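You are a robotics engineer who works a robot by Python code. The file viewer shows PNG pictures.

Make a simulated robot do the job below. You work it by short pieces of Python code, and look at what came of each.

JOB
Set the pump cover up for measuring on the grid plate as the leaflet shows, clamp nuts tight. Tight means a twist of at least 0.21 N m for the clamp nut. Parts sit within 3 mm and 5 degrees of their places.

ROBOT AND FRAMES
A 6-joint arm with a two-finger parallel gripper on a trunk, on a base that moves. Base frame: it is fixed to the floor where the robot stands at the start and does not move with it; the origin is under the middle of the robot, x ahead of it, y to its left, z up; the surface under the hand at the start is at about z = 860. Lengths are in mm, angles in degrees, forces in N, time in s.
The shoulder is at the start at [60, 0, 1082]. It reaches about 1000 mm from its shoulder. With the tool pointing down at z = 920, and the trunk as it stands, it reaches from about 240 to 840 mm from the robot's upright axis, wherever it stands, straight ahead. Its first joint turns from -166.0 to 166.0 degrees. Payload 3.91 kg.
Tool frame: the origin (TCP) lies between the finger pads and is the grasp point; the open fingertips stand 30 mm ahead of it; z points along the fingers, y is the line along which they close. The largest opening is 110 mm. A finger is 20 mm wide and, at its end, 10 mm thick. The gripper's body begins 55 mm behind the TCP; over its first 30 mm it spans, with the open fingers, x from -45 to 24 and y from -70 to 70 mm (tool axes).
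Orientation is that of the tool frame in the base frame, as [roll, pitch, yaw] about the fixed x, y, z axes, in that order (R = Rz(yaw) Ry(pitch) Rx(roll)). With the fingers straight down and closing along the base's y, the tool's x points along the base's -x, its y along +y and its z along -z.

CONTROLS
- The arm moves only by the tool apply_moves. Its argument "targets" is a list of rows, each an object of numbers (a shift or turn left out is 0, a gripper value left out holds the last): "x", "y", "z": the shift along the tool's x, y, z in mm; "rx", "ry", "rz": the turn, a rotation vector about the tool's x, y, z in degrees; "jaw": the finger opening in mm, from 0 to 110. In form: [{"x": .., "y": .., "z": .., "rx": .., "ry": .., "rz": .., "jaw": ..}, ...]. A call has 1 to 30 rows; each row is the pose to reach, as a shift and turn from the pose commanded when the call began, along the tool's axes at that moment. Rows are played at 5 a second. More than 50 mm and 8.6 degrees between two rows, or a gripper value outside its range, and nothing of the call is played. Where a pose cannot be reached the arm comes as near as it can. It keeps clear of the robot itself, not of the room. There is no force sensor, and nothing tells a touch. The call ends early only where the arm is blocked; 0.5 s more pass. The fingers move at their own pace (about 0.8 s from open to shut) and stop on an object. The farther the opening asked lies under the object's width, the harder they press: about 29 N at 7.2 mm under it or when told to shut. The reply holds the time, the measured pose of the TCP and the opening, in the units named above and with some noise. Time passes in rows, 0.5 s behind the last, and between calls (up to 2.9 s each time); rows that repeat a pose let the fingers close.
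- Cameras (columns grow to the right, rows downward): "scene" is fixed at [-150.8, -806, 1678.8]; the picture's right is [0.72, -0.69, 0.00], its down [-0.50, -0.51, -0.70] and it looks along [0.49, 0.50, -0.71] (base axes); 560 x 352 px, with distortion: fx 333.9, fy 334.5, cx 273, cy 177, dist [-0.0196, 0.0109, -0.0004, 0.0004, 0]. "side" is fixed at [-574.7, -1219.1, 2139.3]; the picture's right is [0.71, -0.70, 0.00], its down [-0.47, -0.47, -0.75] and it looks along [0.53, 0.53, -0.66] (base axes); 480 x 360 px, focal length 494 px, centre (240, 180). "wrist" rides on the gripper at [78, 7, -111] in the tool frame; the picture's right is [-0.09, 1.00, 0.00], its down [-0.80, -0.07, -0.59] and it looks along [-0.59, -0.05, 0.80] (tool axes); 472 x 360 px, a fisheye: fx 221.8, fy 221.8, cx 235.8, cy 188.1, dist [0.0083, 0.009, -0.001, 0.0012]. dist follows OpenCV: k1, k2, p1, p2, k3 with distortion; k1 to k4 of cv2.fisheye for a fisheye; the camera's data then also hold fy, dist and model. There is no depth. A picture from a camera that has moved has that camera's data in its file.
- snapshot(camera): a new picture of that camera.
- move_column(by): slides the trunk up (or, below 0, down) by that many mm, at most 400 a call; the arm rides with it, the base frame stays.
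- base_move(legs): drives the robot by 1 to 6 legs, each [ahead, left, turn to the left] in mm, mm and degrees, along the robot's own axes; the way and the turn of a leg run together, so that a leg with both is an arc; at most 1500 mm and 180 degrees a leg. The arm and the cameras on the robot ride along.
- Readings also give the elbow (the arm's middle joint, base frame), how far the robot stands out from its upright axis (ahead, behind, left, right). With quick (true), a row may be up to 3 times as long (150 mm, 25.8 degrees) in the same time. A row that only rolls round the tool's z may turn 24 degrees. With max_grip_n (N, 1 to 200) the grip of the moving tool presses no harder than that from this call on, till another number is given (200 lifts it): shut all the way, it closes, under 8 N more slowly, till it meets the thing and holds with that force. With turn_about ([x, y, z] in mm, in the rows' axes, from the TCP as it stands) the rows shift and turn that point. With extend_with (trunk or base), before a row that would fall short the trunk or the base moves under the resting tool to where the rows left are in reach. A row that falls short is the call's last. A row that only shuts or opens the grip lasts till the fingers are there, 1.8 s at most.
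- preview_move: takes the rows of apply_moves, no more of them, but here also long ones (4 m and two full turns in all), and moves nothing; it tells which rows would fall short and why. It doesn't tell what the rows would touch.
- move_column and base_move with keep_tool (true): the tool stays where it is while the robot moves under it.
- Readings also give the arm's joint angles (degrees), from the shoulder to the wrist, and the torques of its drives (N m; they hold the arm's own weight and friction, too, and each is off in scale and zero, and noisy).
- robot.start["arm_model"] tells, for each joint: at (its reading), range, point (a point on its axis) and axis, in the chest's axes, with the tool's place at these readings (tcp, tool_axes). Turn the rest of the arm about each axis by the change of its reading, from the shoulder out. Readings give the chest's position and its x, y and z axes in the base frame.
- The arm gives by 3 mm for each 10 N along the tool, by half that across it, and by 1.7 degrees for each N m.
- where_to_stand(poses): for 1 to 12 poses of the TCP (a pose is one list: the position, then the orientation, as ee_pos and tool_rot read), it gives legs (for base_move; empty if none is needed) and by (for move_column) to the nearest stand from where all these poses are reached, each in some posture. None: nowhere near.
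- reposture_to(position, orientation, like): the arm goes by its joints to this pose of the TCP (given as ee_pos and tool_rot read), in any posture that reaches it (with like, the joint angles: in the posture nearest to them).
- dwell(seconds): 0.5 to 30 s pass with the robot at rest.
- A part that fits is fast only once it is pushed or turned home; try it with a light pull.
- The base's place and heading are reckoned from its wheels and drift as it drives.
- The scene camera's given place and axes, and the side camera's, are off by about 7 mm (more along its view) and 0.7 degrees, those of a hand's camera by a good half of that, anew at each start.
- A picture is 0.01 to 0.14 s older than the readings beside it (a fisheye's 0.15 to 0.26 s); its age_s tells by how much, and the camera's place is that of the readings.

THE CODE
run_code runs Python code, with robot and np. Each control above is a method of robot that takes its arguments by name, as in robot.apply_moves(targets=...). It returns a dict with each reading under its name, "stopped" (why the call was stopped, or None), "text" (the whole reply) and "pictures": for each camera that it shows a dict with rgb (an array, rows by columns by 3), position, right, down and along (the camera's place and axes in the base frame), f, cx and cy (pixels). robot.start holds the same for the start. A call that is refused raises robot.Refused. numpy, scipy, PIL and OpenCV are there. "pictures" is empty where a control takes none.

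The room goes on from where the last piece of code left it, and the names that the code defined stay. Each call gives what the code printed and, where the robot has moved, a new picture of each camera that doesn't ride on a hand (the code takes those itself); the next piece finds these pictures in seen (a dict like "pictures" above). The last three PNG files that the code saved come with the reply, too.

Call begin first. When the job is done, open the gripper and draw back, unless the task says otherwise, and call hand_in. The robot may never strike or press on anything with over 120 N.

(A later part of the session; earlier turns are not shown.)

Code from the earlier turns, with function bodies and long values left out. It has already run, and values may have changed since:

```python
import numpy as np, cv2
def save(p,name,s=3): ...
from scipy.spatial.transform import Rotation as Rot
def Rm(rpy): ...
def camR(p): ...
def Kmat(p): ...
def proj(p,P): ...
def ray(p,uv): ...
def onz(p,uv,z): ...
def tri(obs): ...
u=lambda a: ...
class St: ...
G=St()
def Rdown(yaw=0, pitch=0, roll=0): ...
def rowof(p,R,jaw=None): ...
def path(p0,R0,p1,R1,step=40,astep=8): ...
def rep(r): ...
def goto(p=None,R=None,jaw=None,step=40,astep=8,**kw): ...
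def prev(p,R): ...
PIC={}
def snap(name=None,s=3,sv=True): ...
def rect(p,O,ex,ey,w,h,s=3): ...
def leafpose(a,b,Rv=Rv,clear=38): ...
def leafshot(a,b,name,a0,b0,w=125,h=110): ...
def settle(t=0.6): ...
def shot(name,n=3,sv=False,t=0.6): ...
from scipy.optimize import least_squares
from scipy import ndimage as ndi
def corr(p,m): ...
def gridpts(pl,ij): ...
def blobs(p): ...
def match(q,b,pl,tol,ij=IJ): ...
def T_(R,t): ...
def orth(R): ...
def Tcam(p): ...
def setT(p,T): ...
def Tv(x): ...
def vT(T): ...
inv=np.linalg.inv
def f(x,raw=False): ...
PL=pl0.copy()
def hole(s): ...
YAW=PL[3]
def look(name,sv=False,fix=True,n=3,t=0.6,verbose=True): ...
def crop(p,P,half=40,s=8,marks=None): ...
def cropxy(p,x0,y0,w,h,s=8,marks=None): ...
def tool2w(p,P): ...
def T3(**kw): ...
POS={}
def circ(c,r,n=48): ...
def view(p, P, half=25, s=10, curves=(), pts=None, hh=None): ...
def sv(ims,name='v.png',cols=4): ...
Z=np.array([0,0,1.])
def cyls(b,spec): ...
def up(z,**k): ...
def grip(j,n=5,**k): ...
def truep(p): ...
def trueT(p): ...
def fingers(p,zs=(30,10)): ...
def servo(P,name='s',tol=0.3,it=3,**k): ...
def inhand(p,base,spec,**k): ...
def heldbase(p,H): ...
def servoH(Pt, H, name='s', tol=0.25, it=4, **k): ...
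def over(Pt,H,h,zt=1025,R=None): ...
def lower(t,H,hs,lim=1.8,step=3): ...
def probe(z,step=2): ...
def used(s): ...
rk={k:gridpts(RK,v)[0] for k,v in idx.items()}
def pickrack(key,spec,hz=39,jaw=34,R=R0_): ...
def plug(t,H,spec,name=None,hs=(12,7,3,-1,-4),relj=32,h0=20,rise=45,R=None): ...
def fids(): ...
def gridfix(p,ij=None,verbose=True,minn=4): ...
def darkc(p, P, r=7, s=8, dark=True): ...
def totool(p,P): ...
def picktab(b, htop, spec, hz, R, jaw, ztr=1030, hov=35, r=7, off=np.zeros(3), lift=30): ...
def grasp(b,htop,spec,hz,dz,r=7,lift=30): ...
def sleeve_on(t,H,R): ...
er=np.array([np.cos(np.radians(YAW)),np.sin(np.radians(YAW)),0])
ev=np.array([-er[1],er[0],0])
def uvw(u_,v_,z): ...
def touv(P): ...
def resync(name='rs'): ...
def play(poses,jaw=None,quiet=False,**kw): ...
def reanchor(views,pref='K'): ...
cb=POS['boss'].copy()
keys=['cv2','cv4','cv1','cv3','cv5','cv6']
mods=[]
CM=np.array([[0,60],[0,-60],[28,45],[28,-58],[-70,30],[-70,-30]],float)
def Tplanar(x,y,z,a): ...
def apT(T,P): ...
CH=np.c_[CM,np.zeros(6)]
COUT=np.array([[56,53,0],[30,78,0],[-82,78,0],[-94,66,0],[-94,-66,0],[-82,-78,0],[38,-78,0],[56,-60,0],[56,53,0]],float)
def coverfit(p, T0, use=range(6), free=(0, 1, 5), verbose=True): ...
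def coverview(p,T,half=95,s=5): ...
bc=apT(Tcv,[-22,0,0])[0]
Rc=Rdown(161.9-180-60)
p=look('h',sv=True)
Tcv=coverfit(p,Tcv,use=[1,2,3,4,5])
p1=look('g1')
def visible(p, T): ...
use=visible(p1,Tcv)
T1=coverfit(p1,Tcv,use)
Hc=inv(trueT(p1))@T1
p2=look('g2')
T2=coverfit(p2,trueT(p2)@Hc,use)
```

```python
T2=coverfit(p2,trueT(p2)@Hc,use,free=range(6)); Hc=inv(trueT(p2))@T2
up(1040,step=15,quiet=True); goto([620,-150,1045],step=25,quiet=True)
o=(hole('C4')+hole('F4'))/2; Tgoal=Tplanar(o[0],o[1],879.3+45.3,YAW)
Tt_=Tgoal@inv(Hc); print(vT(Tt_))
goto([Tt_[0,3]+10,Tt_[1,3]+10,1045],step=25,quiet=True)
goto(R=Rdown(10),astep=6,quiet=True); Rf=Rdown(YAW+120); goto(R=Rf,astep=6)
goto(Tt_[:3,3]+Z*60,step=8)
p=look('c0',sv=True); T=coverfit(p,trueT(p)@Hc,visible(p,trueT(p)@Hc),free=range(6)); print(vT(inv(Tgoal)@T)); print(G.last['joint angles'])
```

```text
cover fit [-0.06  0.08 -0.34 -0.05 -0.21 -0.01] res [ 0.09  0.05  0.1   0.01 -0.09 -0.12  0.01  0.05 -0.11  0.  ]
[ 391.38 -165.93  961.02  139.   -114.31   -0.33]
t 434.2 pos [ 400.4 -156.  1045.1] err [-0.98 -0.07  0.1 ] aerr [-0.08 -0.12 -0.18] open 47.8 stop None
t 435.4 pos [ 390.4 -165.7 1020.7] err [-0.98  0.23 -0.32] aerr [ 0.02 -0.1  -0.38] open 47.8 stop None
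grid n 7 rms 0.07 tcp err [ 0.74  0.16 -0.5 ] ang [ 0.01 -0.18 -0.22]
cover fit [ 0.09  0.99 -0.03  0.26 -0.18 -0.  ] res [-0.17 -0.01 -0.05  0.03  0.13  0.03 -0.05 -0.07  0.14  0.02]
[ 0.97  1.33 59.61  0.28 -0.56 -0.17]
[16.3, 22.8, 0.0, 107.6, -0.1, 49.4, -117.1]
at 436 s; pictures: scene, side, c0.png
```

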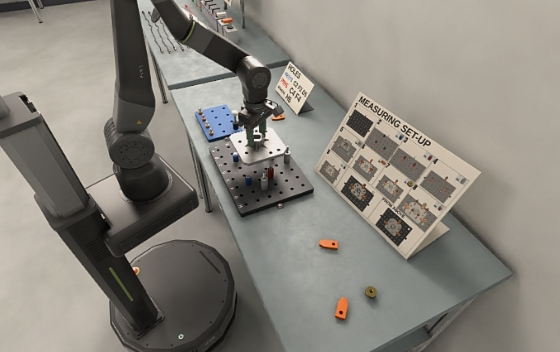

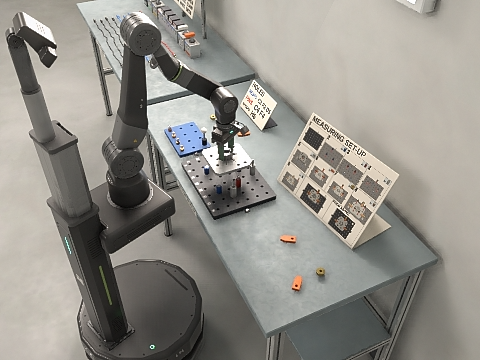

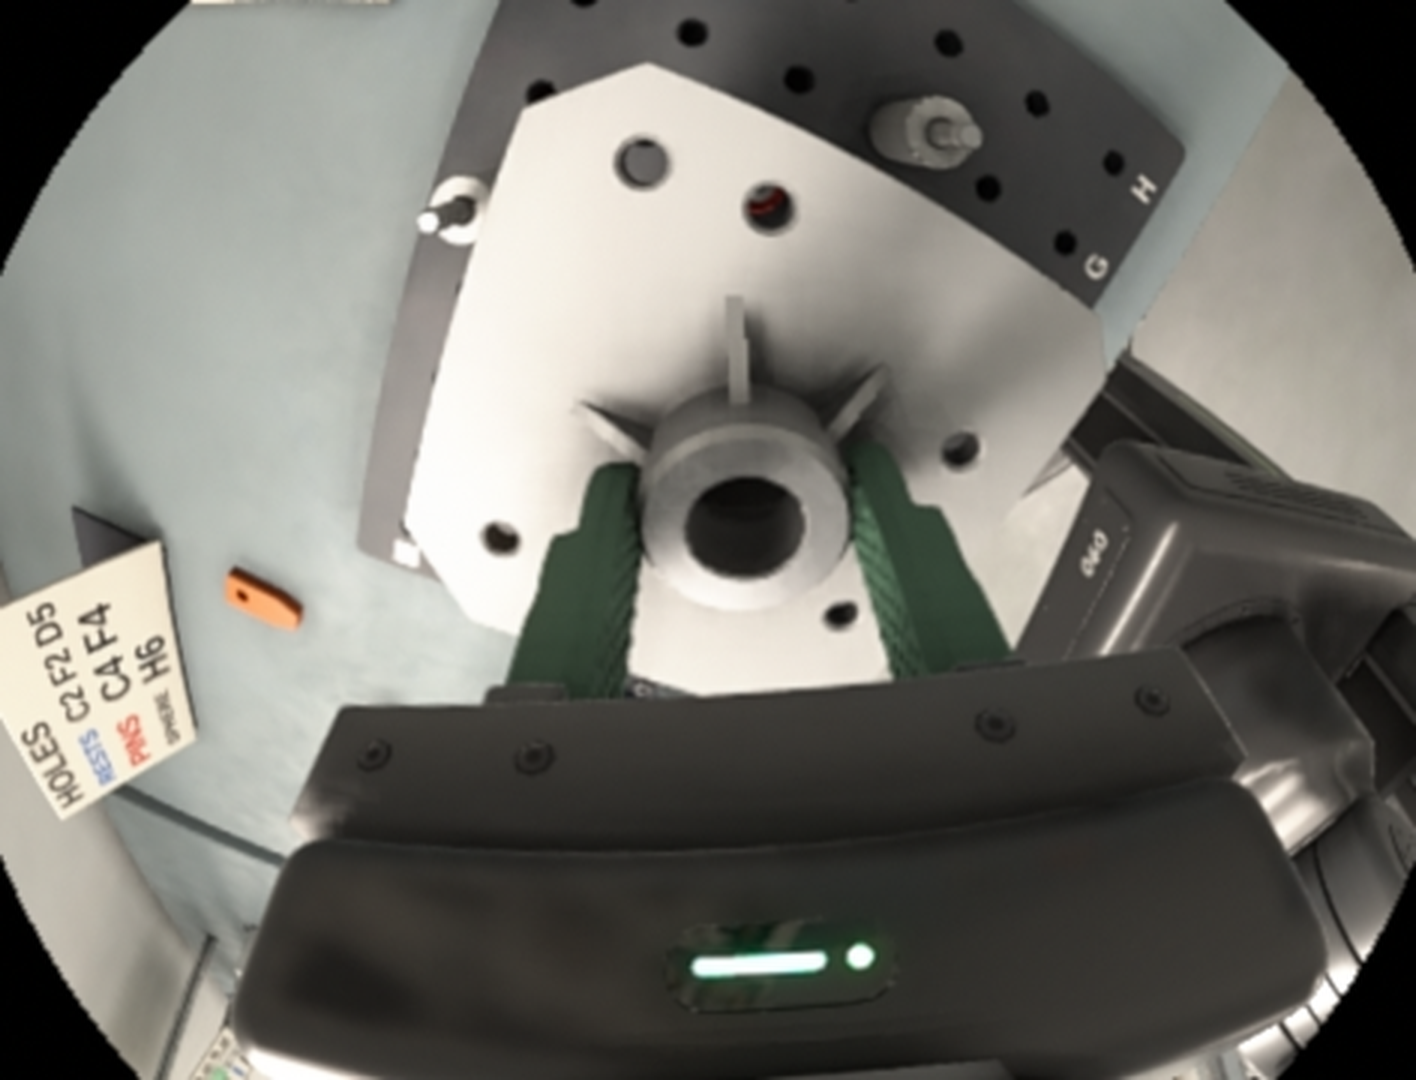

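```python
def edgeobs(p,P,N,rng=2.5):
    # P points, N in-plane unit normals (world); returns offsets (mm) of strongest edge and its strength
    s=np.arange(-rng-1,rng+1.01,0.1); Q=P[:,None]+s[None,:,None]*N[:,None]
    uv=proj(p,Q.reshape(-1,3)).reshape(len(P),len(s),2).astype(np.float32)
    im=cv2.remap(p['rgb'].astype(np.float32),uv[...,0],uv[...,1],cv2.INTER_CUBIC)
    g=np.linalg.norm(ndi.gaussian_filter1d(im,3,axis=1,order=1),axis=2)[:,10:-10]; s=s[10:-10]
    k=g.argmax(1); m=g.max(1); w=np.clip(g-0.5*m[:,None],0,None)*(np.abs(s[None]-s[k][:,None])<1.5)
    off=(w*s).sum(1)/w.sum(1); ok=(k>1)&(k<len(s)-2)&(uv[:,len(s)//2,1]<222)&(uv[:,len(s)//2,1]>2)
    c=im[:,[0,-1]]; ok&=((c[...,1]-c[...,0])<14).all(1)|(c.mean(2)>110).all(1)
    return off,m*ok
def outline_pts(segs=range(8),step=3):
    P=[];N=[];I=[]
    for i in segs:
        a,b=COUT[i],COUT[i+1]; L=np.linalg.norm(b-a); d=(b-a)/L
        for s in np.arange(4,L-3.9,step): P.append(a+d*s); N.append([d[1],-d[0],0]); I.append(i)
    return np.array(P),np.array(N),np.array(I)
OP,ON,OI=outline_pts()
for n,T in [('h',None),('g2',trueT(PIC['g2'])@Hc),('c0',trueT(PIC['c0'])@Hc)]:
    if T is None: T=Tcv
    off,m=edgeobs(PIC[n],apT(T,OP),ON@T[:3,:3].T)
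    print(n,[(i,round(float(np.median(off[(OI==i)&(m>1)])),2),int(((OI==i)&(m>1)).sum())) for i in range(8) if ((OI==i)&(m>1)).sum()>2])
sv([coverview(PIC['c0'],trueT(PIC['c0'])@Hc,s=8)])
```

```text
h [(0, 0.21, 10), (1, 0.72, 23), (2, 0.3, 4), (3, 0.49, 30), (4, 0.16, 4), (5, -0.35, 38), (6, -1.05, 6), (7, -0.01, 36)]
g2 [(0, 0.14, 10), (1, 0.91, 4), (3, 0.73, 22), (4, 0.09, 4), (5, -0.45, 38), (6, -1.29, 6), (7, -0.2, 36)]
c0 [(0, 0.31, 10), (1, 1.21, 5), (3, 0.88, 15), (4, 0.36, 3), (5, -0.43, 38), (6, -1.39, 6), (7, -0.09, 35)]
at 436 s; pictures: v.png
```

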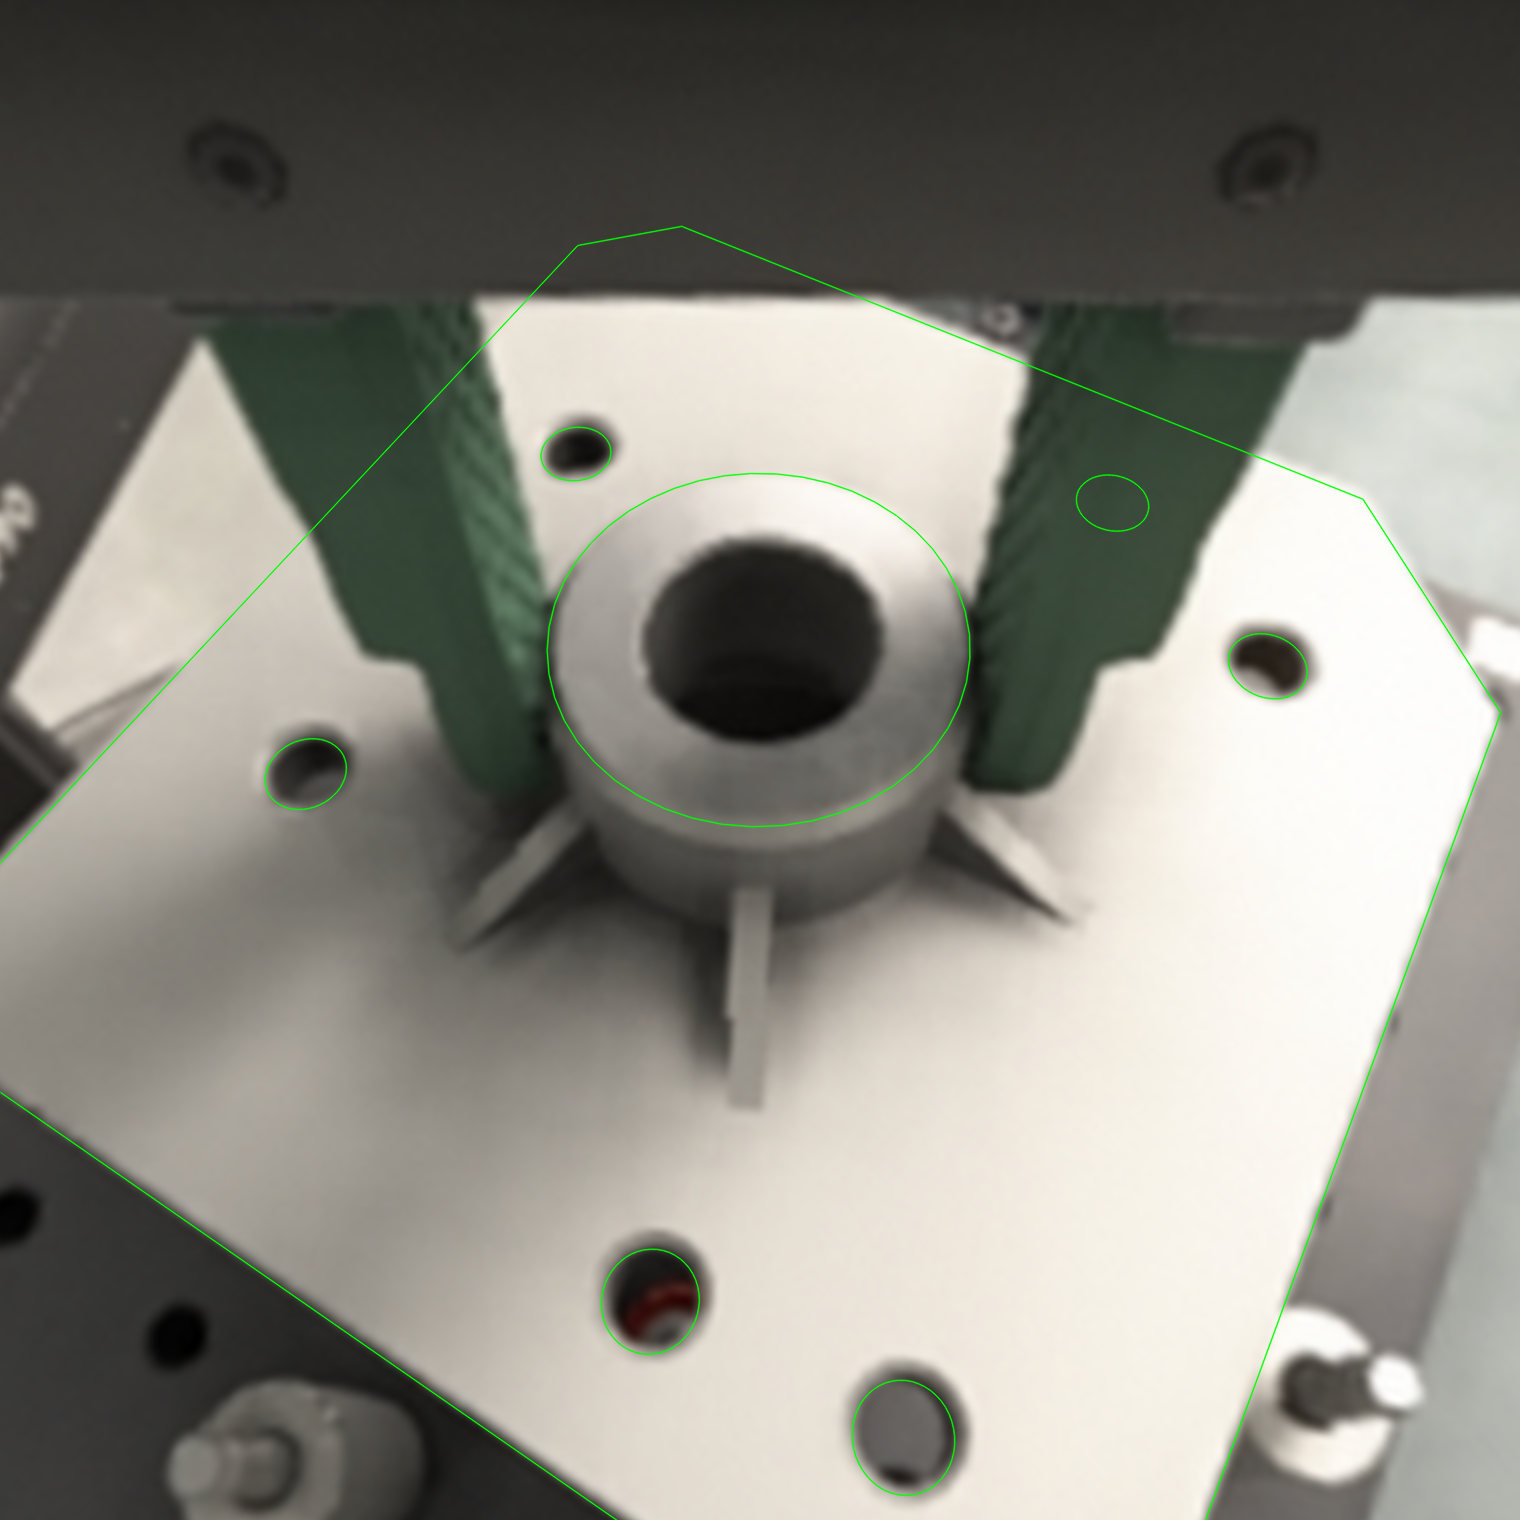

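```python
def rimfit(p,T,use,r0=5.3):
    out=[]
    for i in use:
        c=CH[i].copy(); r=r0
        for it in range(2):
            a=np.linspace(0,2*np.pi,36,endpoint=False); N=np.c_[np.cos(a),np.sin(a),0*a]
            off,m=edgeobs(p,apT(T,c+N*r),N@T[:3,:3].T,1.8); ok=m>0.5
            s=least_squares(lambda x:(N[ok,:2]@x[:2]+x[2]-off[ok]),np.zeros(3),loss='soft_l1',f_scale=.15); c[:2]+=s.x[:2]; r+=s.x[2]
        out.append(np.r_[c[:2]-CH[i,:2],r])
    return np.array(out)
for n,T in [('h',Tcv),('g2',trueT(PIC['g2'])@Hc),('c0',trueT(PIC['c0'])@Hc)]:
    print(n); print(rimfit(PIC[n],T,[1,2,3,4,5]).T)
```

```text
h
[[ 0.12  0.13  0.04 -0.13  0.  ]
 [ 0.15  0.21  0.06 -0.02 -0.03]
 [ 5.48  5.01  5.31  4.93  5.06]]
g2
[[ 0.05  0.04 -0.06 -0.1  -0.14]
 [-0.19  0.01 -0.19  0.11  0.05]
 [ 5.4   5.03  5.43  4.73  5.16]]
c0
[[0.36 0.08 0.1  0.1  0.25]
 [0.95 0.75 1.03 0.73 0.68]
 [5.26 5.21 5.58 4.79 5.07]]
at 436 s; pictures: none, as the robot has not moved
```

```python
Hc=Hc@Tv(np.array([0.1,0.55,0,0,0,0]))
def cerr(p): return vT(inv(Tgoal)@trueT(p)@Hc)
def cservo(h,it=3):
    for i in range(it):
        p=look('c1'); e=cerr(p); print('cover err',e)
        if p['ng']==0 or (np.abs(e[:2]).max()<0.35 and abs(e[5])<0.15) or i==it-1: return p
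        Tc_=trueT(p)@Hc; D=(Tgoal@Tv(np.array([0,0,h,0,0,0.])))@inv(Tc_)
        Tn=D@T_(G.R,G.p); goto(Tn[:3,3],orth(Tn[:3,:3]),quiet=True)
goto(G.p-Z*30-er*0.9-ev*0.8,step=6,quiet=True)
p=cservo(30); save(p,'w.png')
```

```text
grid n 10 rms 0.12 tcp err [ 0.3   1.13 -0.86] ang [-0.1  -0.08 -0.12]
cover err [-0.68  0.82 29.27 -0.12 -0.32 -0.07]
grid n 12 rms 0.23 tcp err [ 0.28  0.91 -0.69] ang [-0.22 -0.17 -0.12]
cover err [ 0.13 -0.27 30.22 -0.09 -0.12  0.01]
at 439 s; pictures: scene, side, w.png
```

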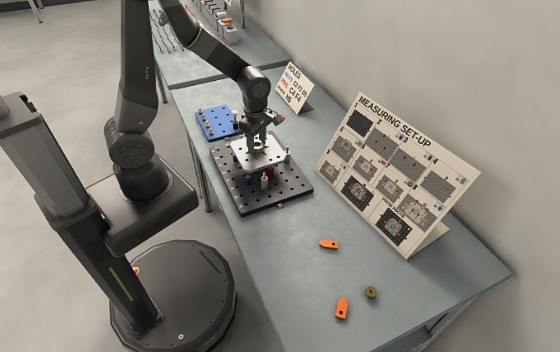

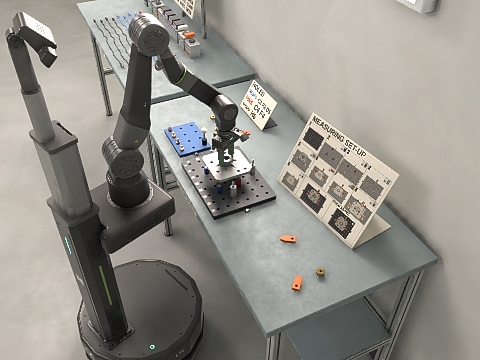

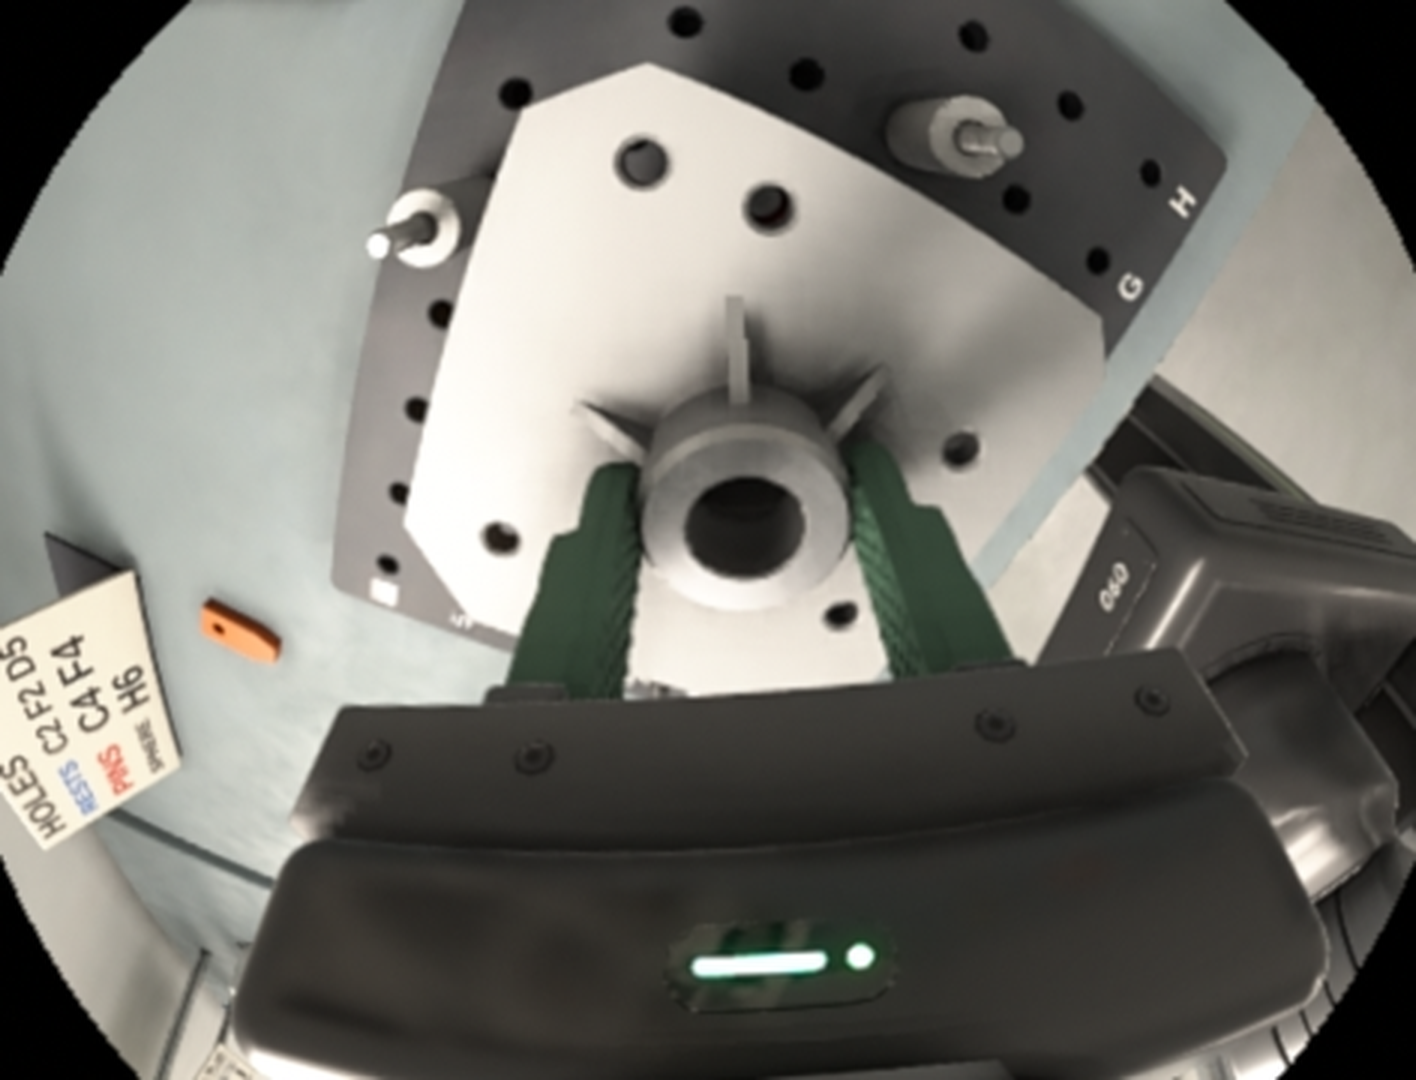

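```python
z0=G.p[2]-cerr(p)[2]; o=[]
for h in [23,19,16,13,9,5,2,-1,-3]:
    up(z0+h,step=3,quiet=True); p=look('d',n=2,verbose=False); e=cerr(p); o.append(p)
    print(h,'err',e,'n',p['ng'],'ee z %.1f'%(G.last['ee_pos'][2]-z0),'tq',np.array(G.last['joint torques'])[[1,3,4,5,6]])
    if e[2]-h>2: print('resisting'); break
sv([view(q,hole('F4')+Z*45,25,6) for q in o],cols=5); save(p,'w.png')
```

```text
23 err [ 0.29 -0.86 23.57 -0.06 -0.22 -0.08] n 11 ee z 24.8 tq [-17.45  -6.92  -1.07  -0.03   0.02]
19 err [-0.08 -0.01 19.43 -0.07 -0.17 -0.08] n 10 ee z 20.1 tq [-17.1   -6.83  -1.06  -0.03   0.03]
16 err [ 0.09 -0.34 16.03 -0.16 -0.12 -0.06] n 12 ee z 16.4 tq [-17.34  -6.86  -1.02  -0.04   0.01]
13 err [ 0.08 -0.35 13.1  -0.11 -0.23 -0.07] n 11 ee z 13.0 tq [-17.82  -6.72  -1.04  -0.03   0.01]
9 err [ 0.22 -0.6   9.27 -0.08 -0.15 -0.07] n 11 ee z 9.9 tq [-17.41  -6.66  -1.04  -0.04   0.  ]
5 err [ 0.47 -0.53  5.18 -0.13 -0.19 -0.07] n 11 ee z 5.2 tq [-17.86  -6.5   -1.01  -0.08   0.04]
2 err [ 0.19 -1.18  2.06 -0.1  -0.19 -0.06] n 11 ee z 2.6 tq [-18.    -6.34  -1.02  -0.04   0.03]
-1 err [-0.08 -0.46  0.22 -0.07 -0.14 -0.04] n 11 ee z 0.1 tq [-16.61  -6.26  -0.9   -0.18   0.04]
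-3 err [-0.06 -0.41  0.2  -0.08 -0.14 -0.05] n 11 ee z 0.1 tq [-14.61  -4.25  -0.51   0.02   0.05]
resisting
at 450 s; pictures: scene, side, v.png, w.png
```

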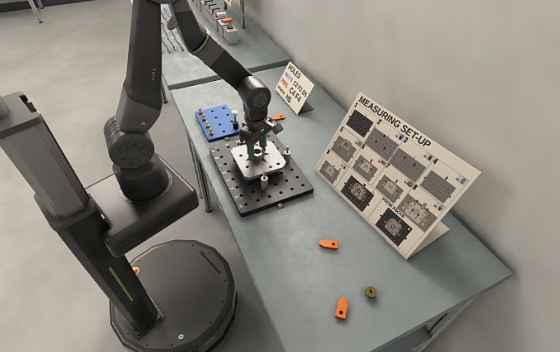

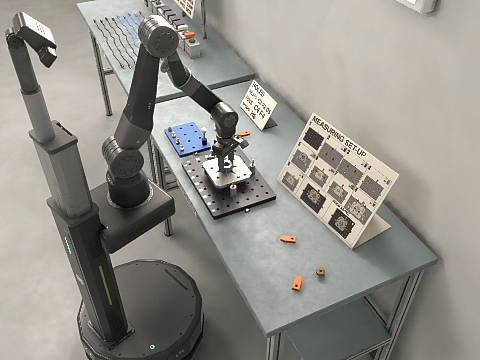

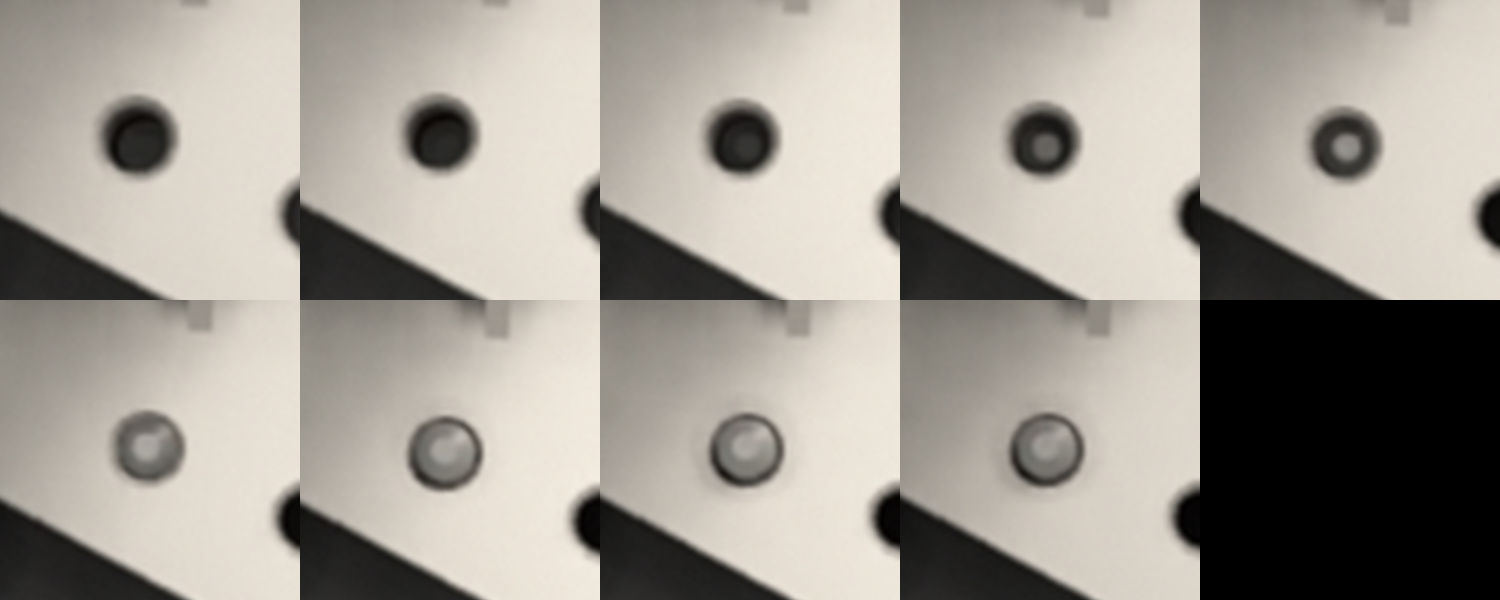

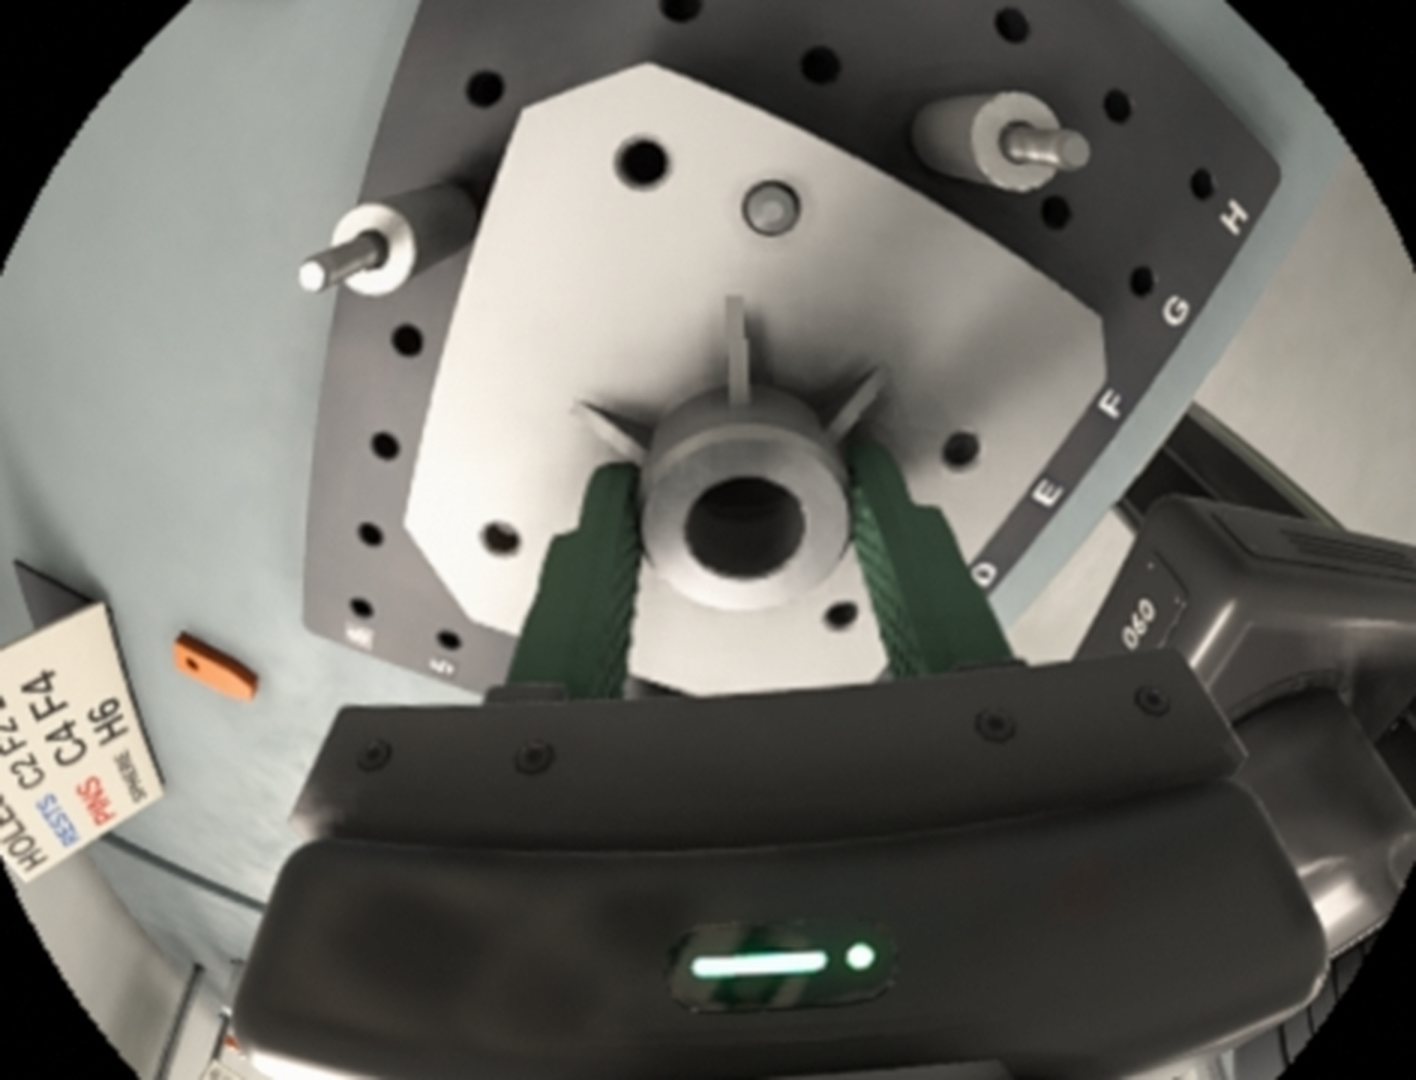

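```python
up(z0-1,quiet=True); grip(60); up(G.p[2]+35,step=6,quiet=True); up(1040,quiet=True)
goto([440,-170,1050],Rdown(YAW),jaw=90,quiet=True); p=look('k0',sv=True)
Tcf=coverfit(p,Tgoal,[2,3,4,5],free=(0,1,2,5))
goto([660,-10,1000],Rdown(-30),quiet=True); p=look('k1',sv=True)
goto([640,60,1000],Rdown(30),quiet=True); p=look('k2')
ims=[rect(PIC[n],np.r_[POS['clA'][:2],871]+np.array([35,50,0]),[0,-1,0],[-1,0,0],80,100,7) for n in ('k1','k2')]
sv(ims)
```

```text
jaw 60 -> 59.6
grid n 25 rms 0.29 tcp err [-0.33  0.32 -0.31] ang [-0.01  0.11  0.02]
cover fit [-0.08  0.09  0.2  -0.18] res [-0.    0.02  0.09 -0.04  0.05  0.09 -0.14 -0.07]
grid n 9 rms 0.08 tcp err [-0.85  0.63 -0.89] ang [ 0.27  0.13 -0.03]
grid n 5 rms 0.05 tcp err [-0.37  0.6   0.3 ] ang [-0.01 -0.01 -0.14]
at 466 s; pictures: scene, side, k0.png, k1.png, v.png
```

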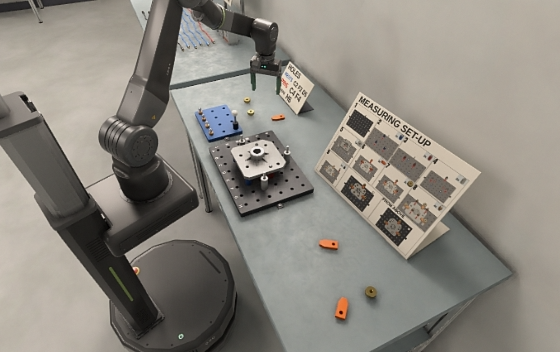

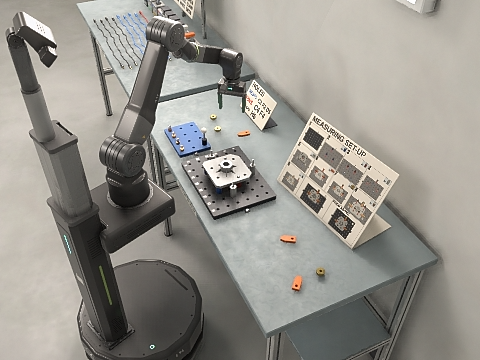

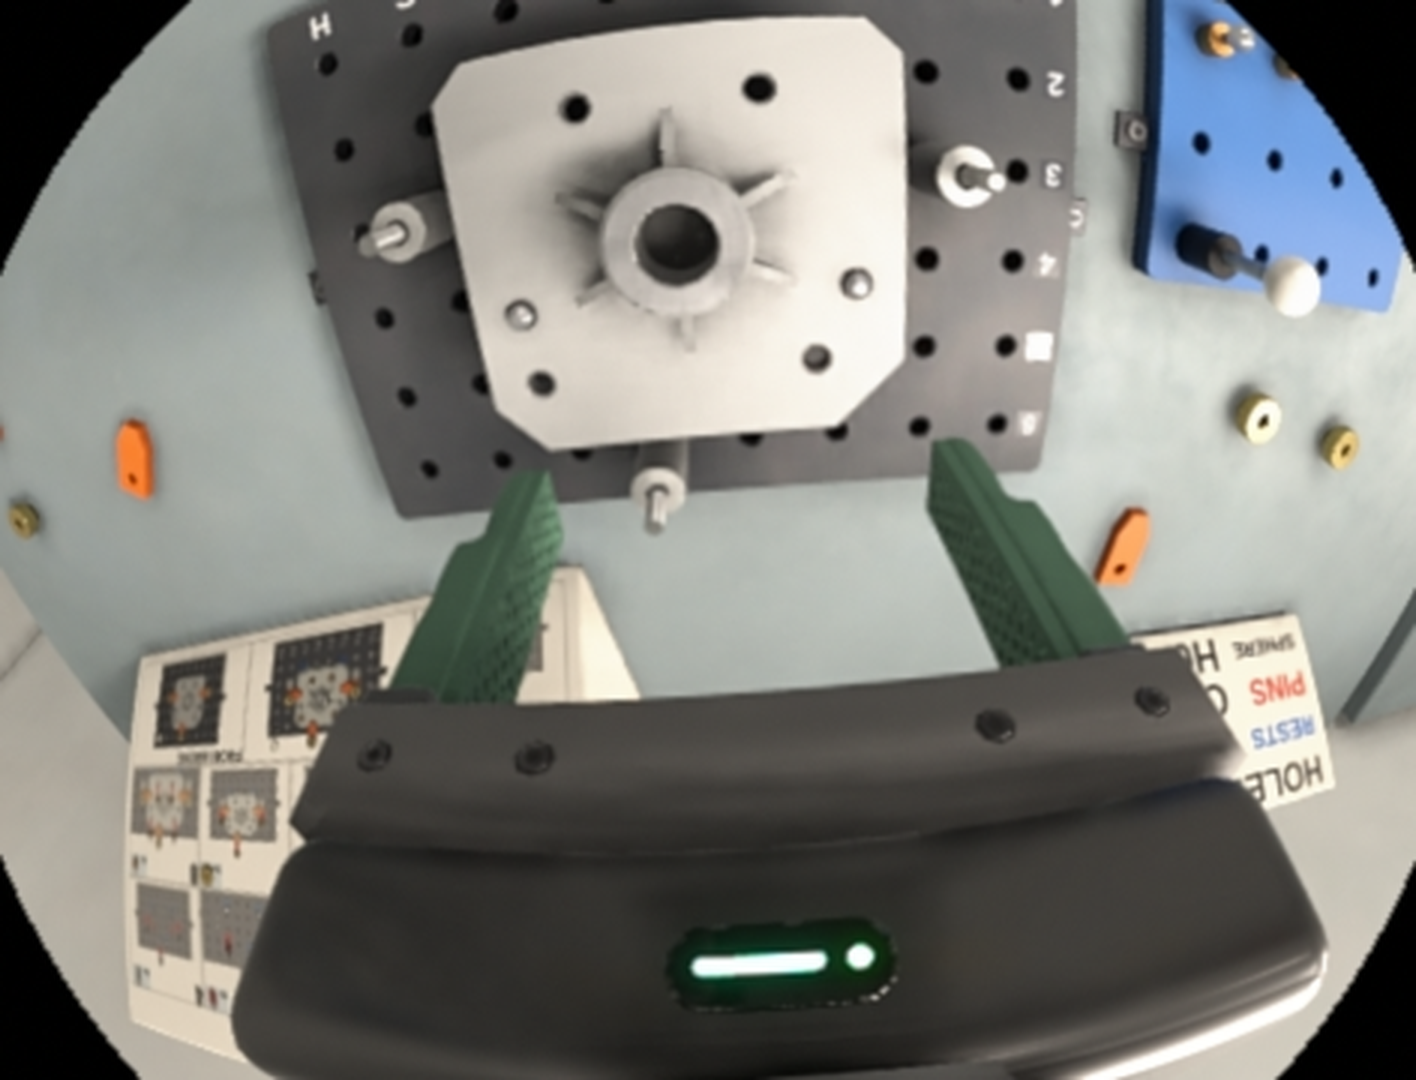

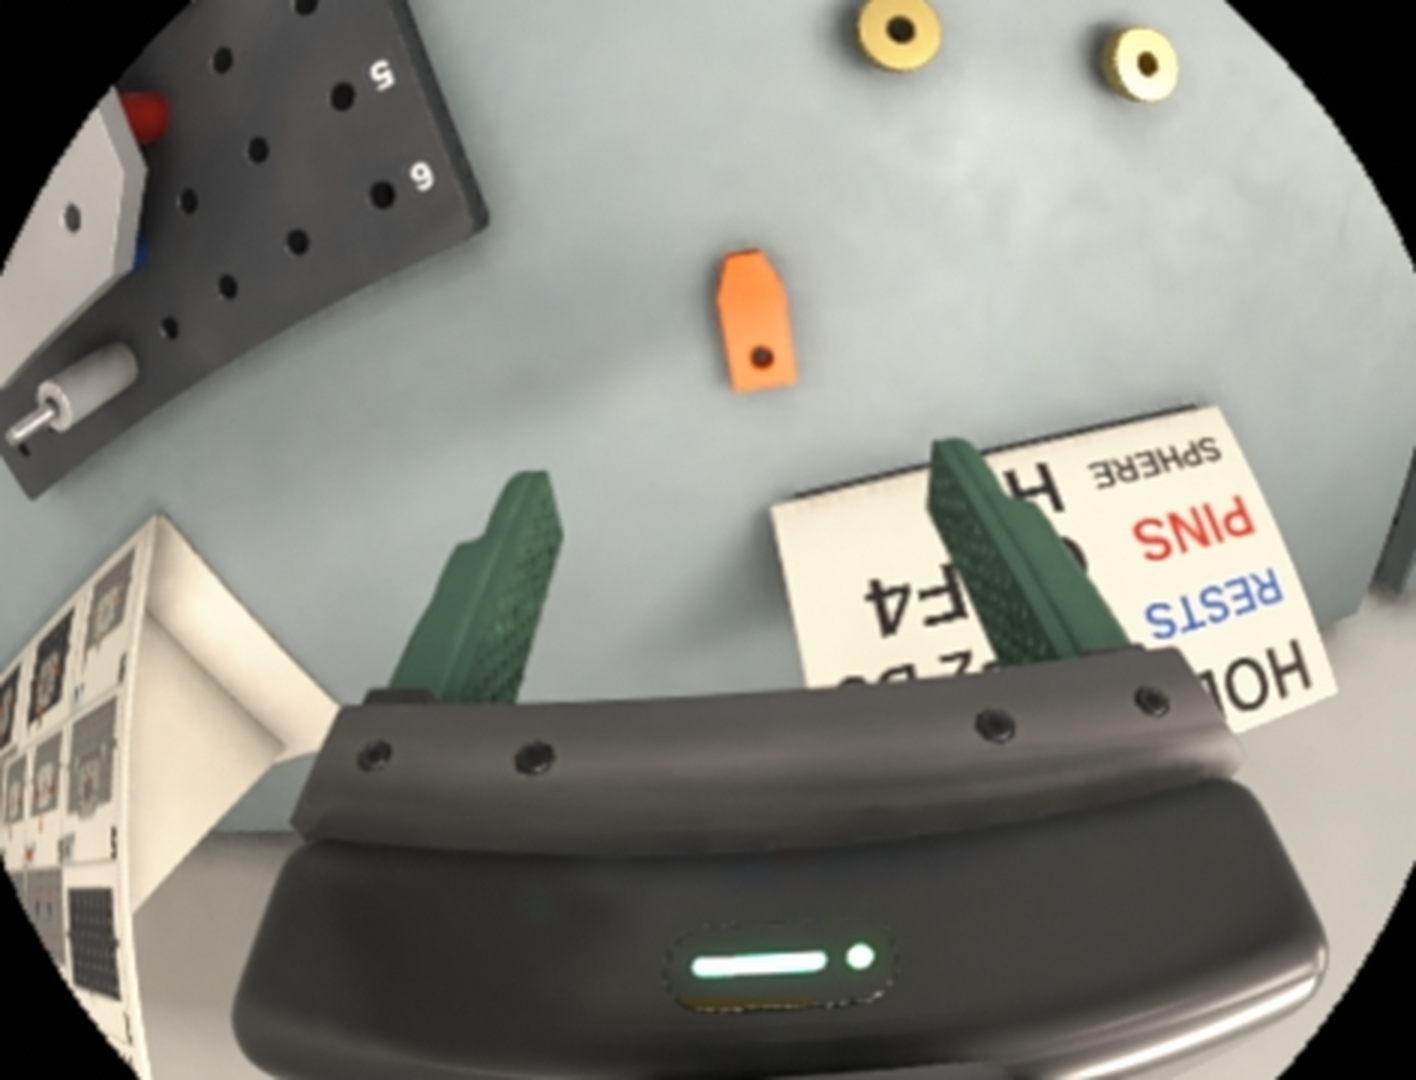

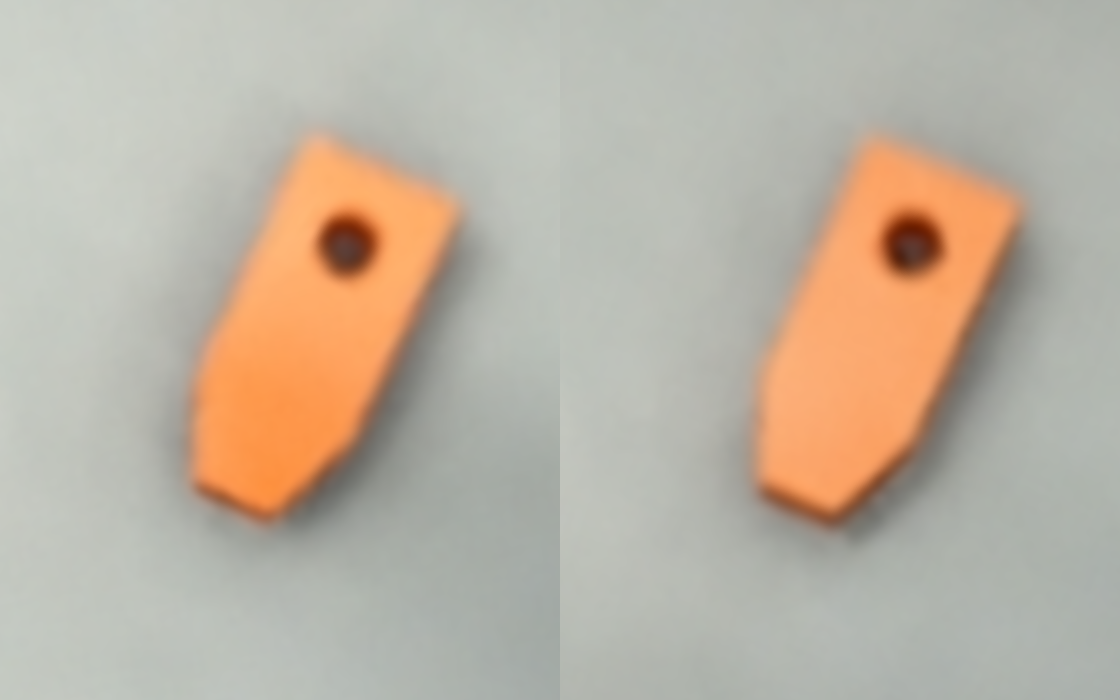

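```python
Tcf=Tplanar(Tgoal[0,3],Tgoal[1,3],924.8,YAW); CPOLY=apT(Tcf,COUT)[:,:2].astype(np.float32)
G.cam=None
_gridfix=gridfix
def fids():
    F=np.vstack([gridpts(PL,G.free)]+[rk[k] for k in G.rfree]+list(G.extra)); c=G.cam; keep=[]
    for P in F:
        ok=True
        for z in (913,925):
            Q=c+(P-c)*(z-c[2])/(P[2]-c[2])
            if cv2.pointPolygonTest(CPOLY,(float(Q[0]),float(Q[1])),True)>-5.5: ok=False
        keep.append(ok)
    return F[keep]
def gridfix(p,**k):
    G.cam=p['position']; return _gridfix(p,**k)
def darkc(p,P,r=7,s=8,ch=None):
    P=np.array(P,float); c=P.copy()
    for i in range(3):
        im=rect(p,c+np.array([-r,-r,0]),[1,0,0],[0,1,0],2*r,2*r,s).astype(float)
        im=im.mean(2) if ch is None else im[...,ch]
        yy,xx=np.mgrid[:im.shape[0],:im.shape[1]]; x=(xx+.5)/s-r; y=(yy+.5)/s-r; rr=np.hypot(x,y)
        hi=np.median(im[(rr>r-1)&(rr<r)]); lo=np.percentile(im[rr<r*.6],30)
        w=np.clip((hi-im)/(hi-lo)-0.3,0,0.35)*(rr<r)
        c=c+np.array([(w*x).sum(),(w*y).sum(),0])/w.sum()
    return c
CL=np.array([[-13,12,0],[24,12,0],[40,6,0],[40,-6,0],[24,-12,0],[-13,-12,0],[-13,12,0]],float)
def findclamp(p,near,z=870,half=55,s=3):
    O=np.array([near[0]-half,near[1]-half,z]); im=rect(p,O,[1,0,0],[0,1,0],2*half,2*half,s).astype(float)
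    m=(im[...,0]-im[...,2]>0.35*im[...,0])&(im[...,0]>1.25*im[...,1]); m=ndi.binary_fill_holes(ndi.binary_closing(m,iterations=2)); lab,n=ndi.label(m)
    m=lab==(1+np.argmax(ndi.sum(m,lab,range(1,n+1))))
    yy,xx=np.nonzero(m); Q=np.c_[xx,yy]/s; c=Q.mean(0); w,V=np.linalg.eigh(np.cov(Q.T)); d=V[:,1]
    g=ndi.gaussian_filter(im[...,0],2*s); g[~ndi.binary_erosion(m,iterations=5*s)]=999; k=np.unravel_index(g.argmin(),g.shape)
    h=darkc(p,O+np.array([k[1]/s,k[0]/s,0]),7.5,ch=0)
    if d@(c+O[:2]-h[:2])<0: d=-d
    return h,np.degrees(np.arctan2(d[1],d[0]))
def clampview(p,h,a,s=7):
    T=Tplanar(h[0],h[1],h[2],a); return view(p,apT(T,[12,0,0])[0],35,s,[apT(T,CL),circ(h,4.5)]+fingers(p))
for n in ('k1','k2'): print(findclamp(PIC[n],POS['clA']))
print(tri([(PIC[n],proj(PIC[n],findclamp(PIC[n],POS['clA'])[0])[0]) for n in ('k1','k2','A2','R3','V0')]))
def dirv(a): return np.array([np.cos(np.radians(a)),np.sin(np.radians(a)),0])
def hoverclamp(h,a,yaw,ztr=1030):
    up(max(ztr,G.p[2]),quiet=True); c=h+dirv(a)*7
    goto([c[0],c[1],G.p[2]],Rdown(yaw),jaw=44,quiet=True); goto([c[0],c[1],935],step=30,quiet=True); goto([c[0],c[1],918],step=8,quiet=True)
    p=look('h'); h2,a2=findclamp(p,c); print('clamp',h2,a2,'was',h,a)
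    v=clampview(p,h2,a2); da=(a2-a+180)%360-180
    R=Rdown(yaw+da); e=h2+dirv(a2)*7-R@np.array([0,.6,0])-truep(p); e[2]=0
    goto(G.p+e,R,quiet=True)
    return h2,a2,truep(p)[2]-G.p[2],v
h,a=findclamp(PIC['k1'],POS['clA']); a%=360
h,a,dz,v=hoverclamp(h,a,a-180,1000); sv([v])
```

```text
(array([667.17,   0.23, 870.  ]), np.float64(155.29806274504338))
(array([667.36,  -0.45, 870.  ]), np.float64(155.87203275620857))
(array([663.01,   1.46, 864.64]), [array([-1.5, -4.9]), array([ 3.7, -4.2]), array([-0.1, -2.9]), array([-3.7, -1.3]), array([ 0.6, 14.4])])
grid n 5 rms 0.14 tcp err [-0.55 -0.32 -0.03] ang [ 0.24  0.15 -0.12]
clamp [666.4    0.28 870.  ] 155.157262234621 was [667.17   0.23 870.  ] 155.29806274504338
at 471 s; pictures: scene, side, v.png
```

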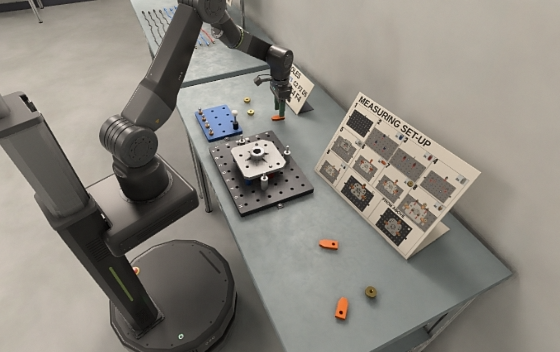

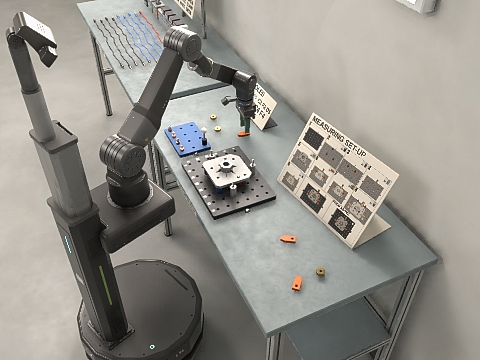

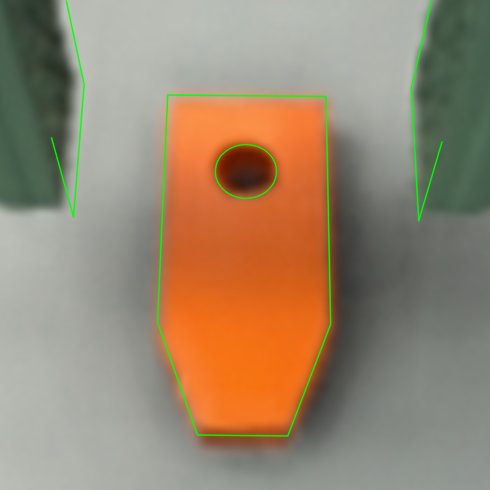

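```python
def tridark(ns,P,r=7.5,ch=0):
    P=np.array(P,float)
    for i in range(2):
        ob=[(PIC[n],proj(PIC[n],darkc(PIC[n],P,r,ch=ch))[0]) for n in ns]; P,res=tri(ob)
    return P,np.array(res).ravel()
print(tridark(['k1','k2','h','A2','A1','V0','R2','R3','K4','k0','c1','W0'],[667,0,870]))
print(tridark(['k1','A2','A1','V0','R3','K4','k0','R1'],POS['nutA']))
print(tridark(['k1','A2','A1','R3','K4','k0','R0','R2'],POS['nutB']))
T=Tplanar(667,0,870,155.2)
sv([view(PIC[n],apT(T,[12,0,-5])[0],32,7,[apT(T,CL),apT(T,CL-Z*10)]) for n in ['R2','c1','R3','A1']])
```

```text
(array([667.31,   0.04, 868.87]), array([-0.1, -0.1,  0.6, -0.2,  0.2,  0.3,  0.1,  0.3,  0.2,  0. , -0.3,
        0.1,  0.2, -0.1,  0.1, -0.1, -0.1,  0. , -0. ,  0.1, -0.5, -0.3,
        0. , -1. ]))
(array([591.29, 104.43, 876.6 ]), array([-0.5, -0.4,  0.2,  0.1,  0.2,  0. , -0.1,  0.1,  0.1, -0.2, -0. ,
        0. ,  0.1,  0.1, -0.3, -0.1]))
(array([639.  , 184.94, 876.7 ]), array([-0.8, -0.5,  0.1,  0.2,  0.1,  0. ,  0.1, -0.5, -0.1,  0.1,  0. ,
        0.3, -0.4, -0.1,  0.3,  0.2]))
at 471 s; pictures: v.png
```

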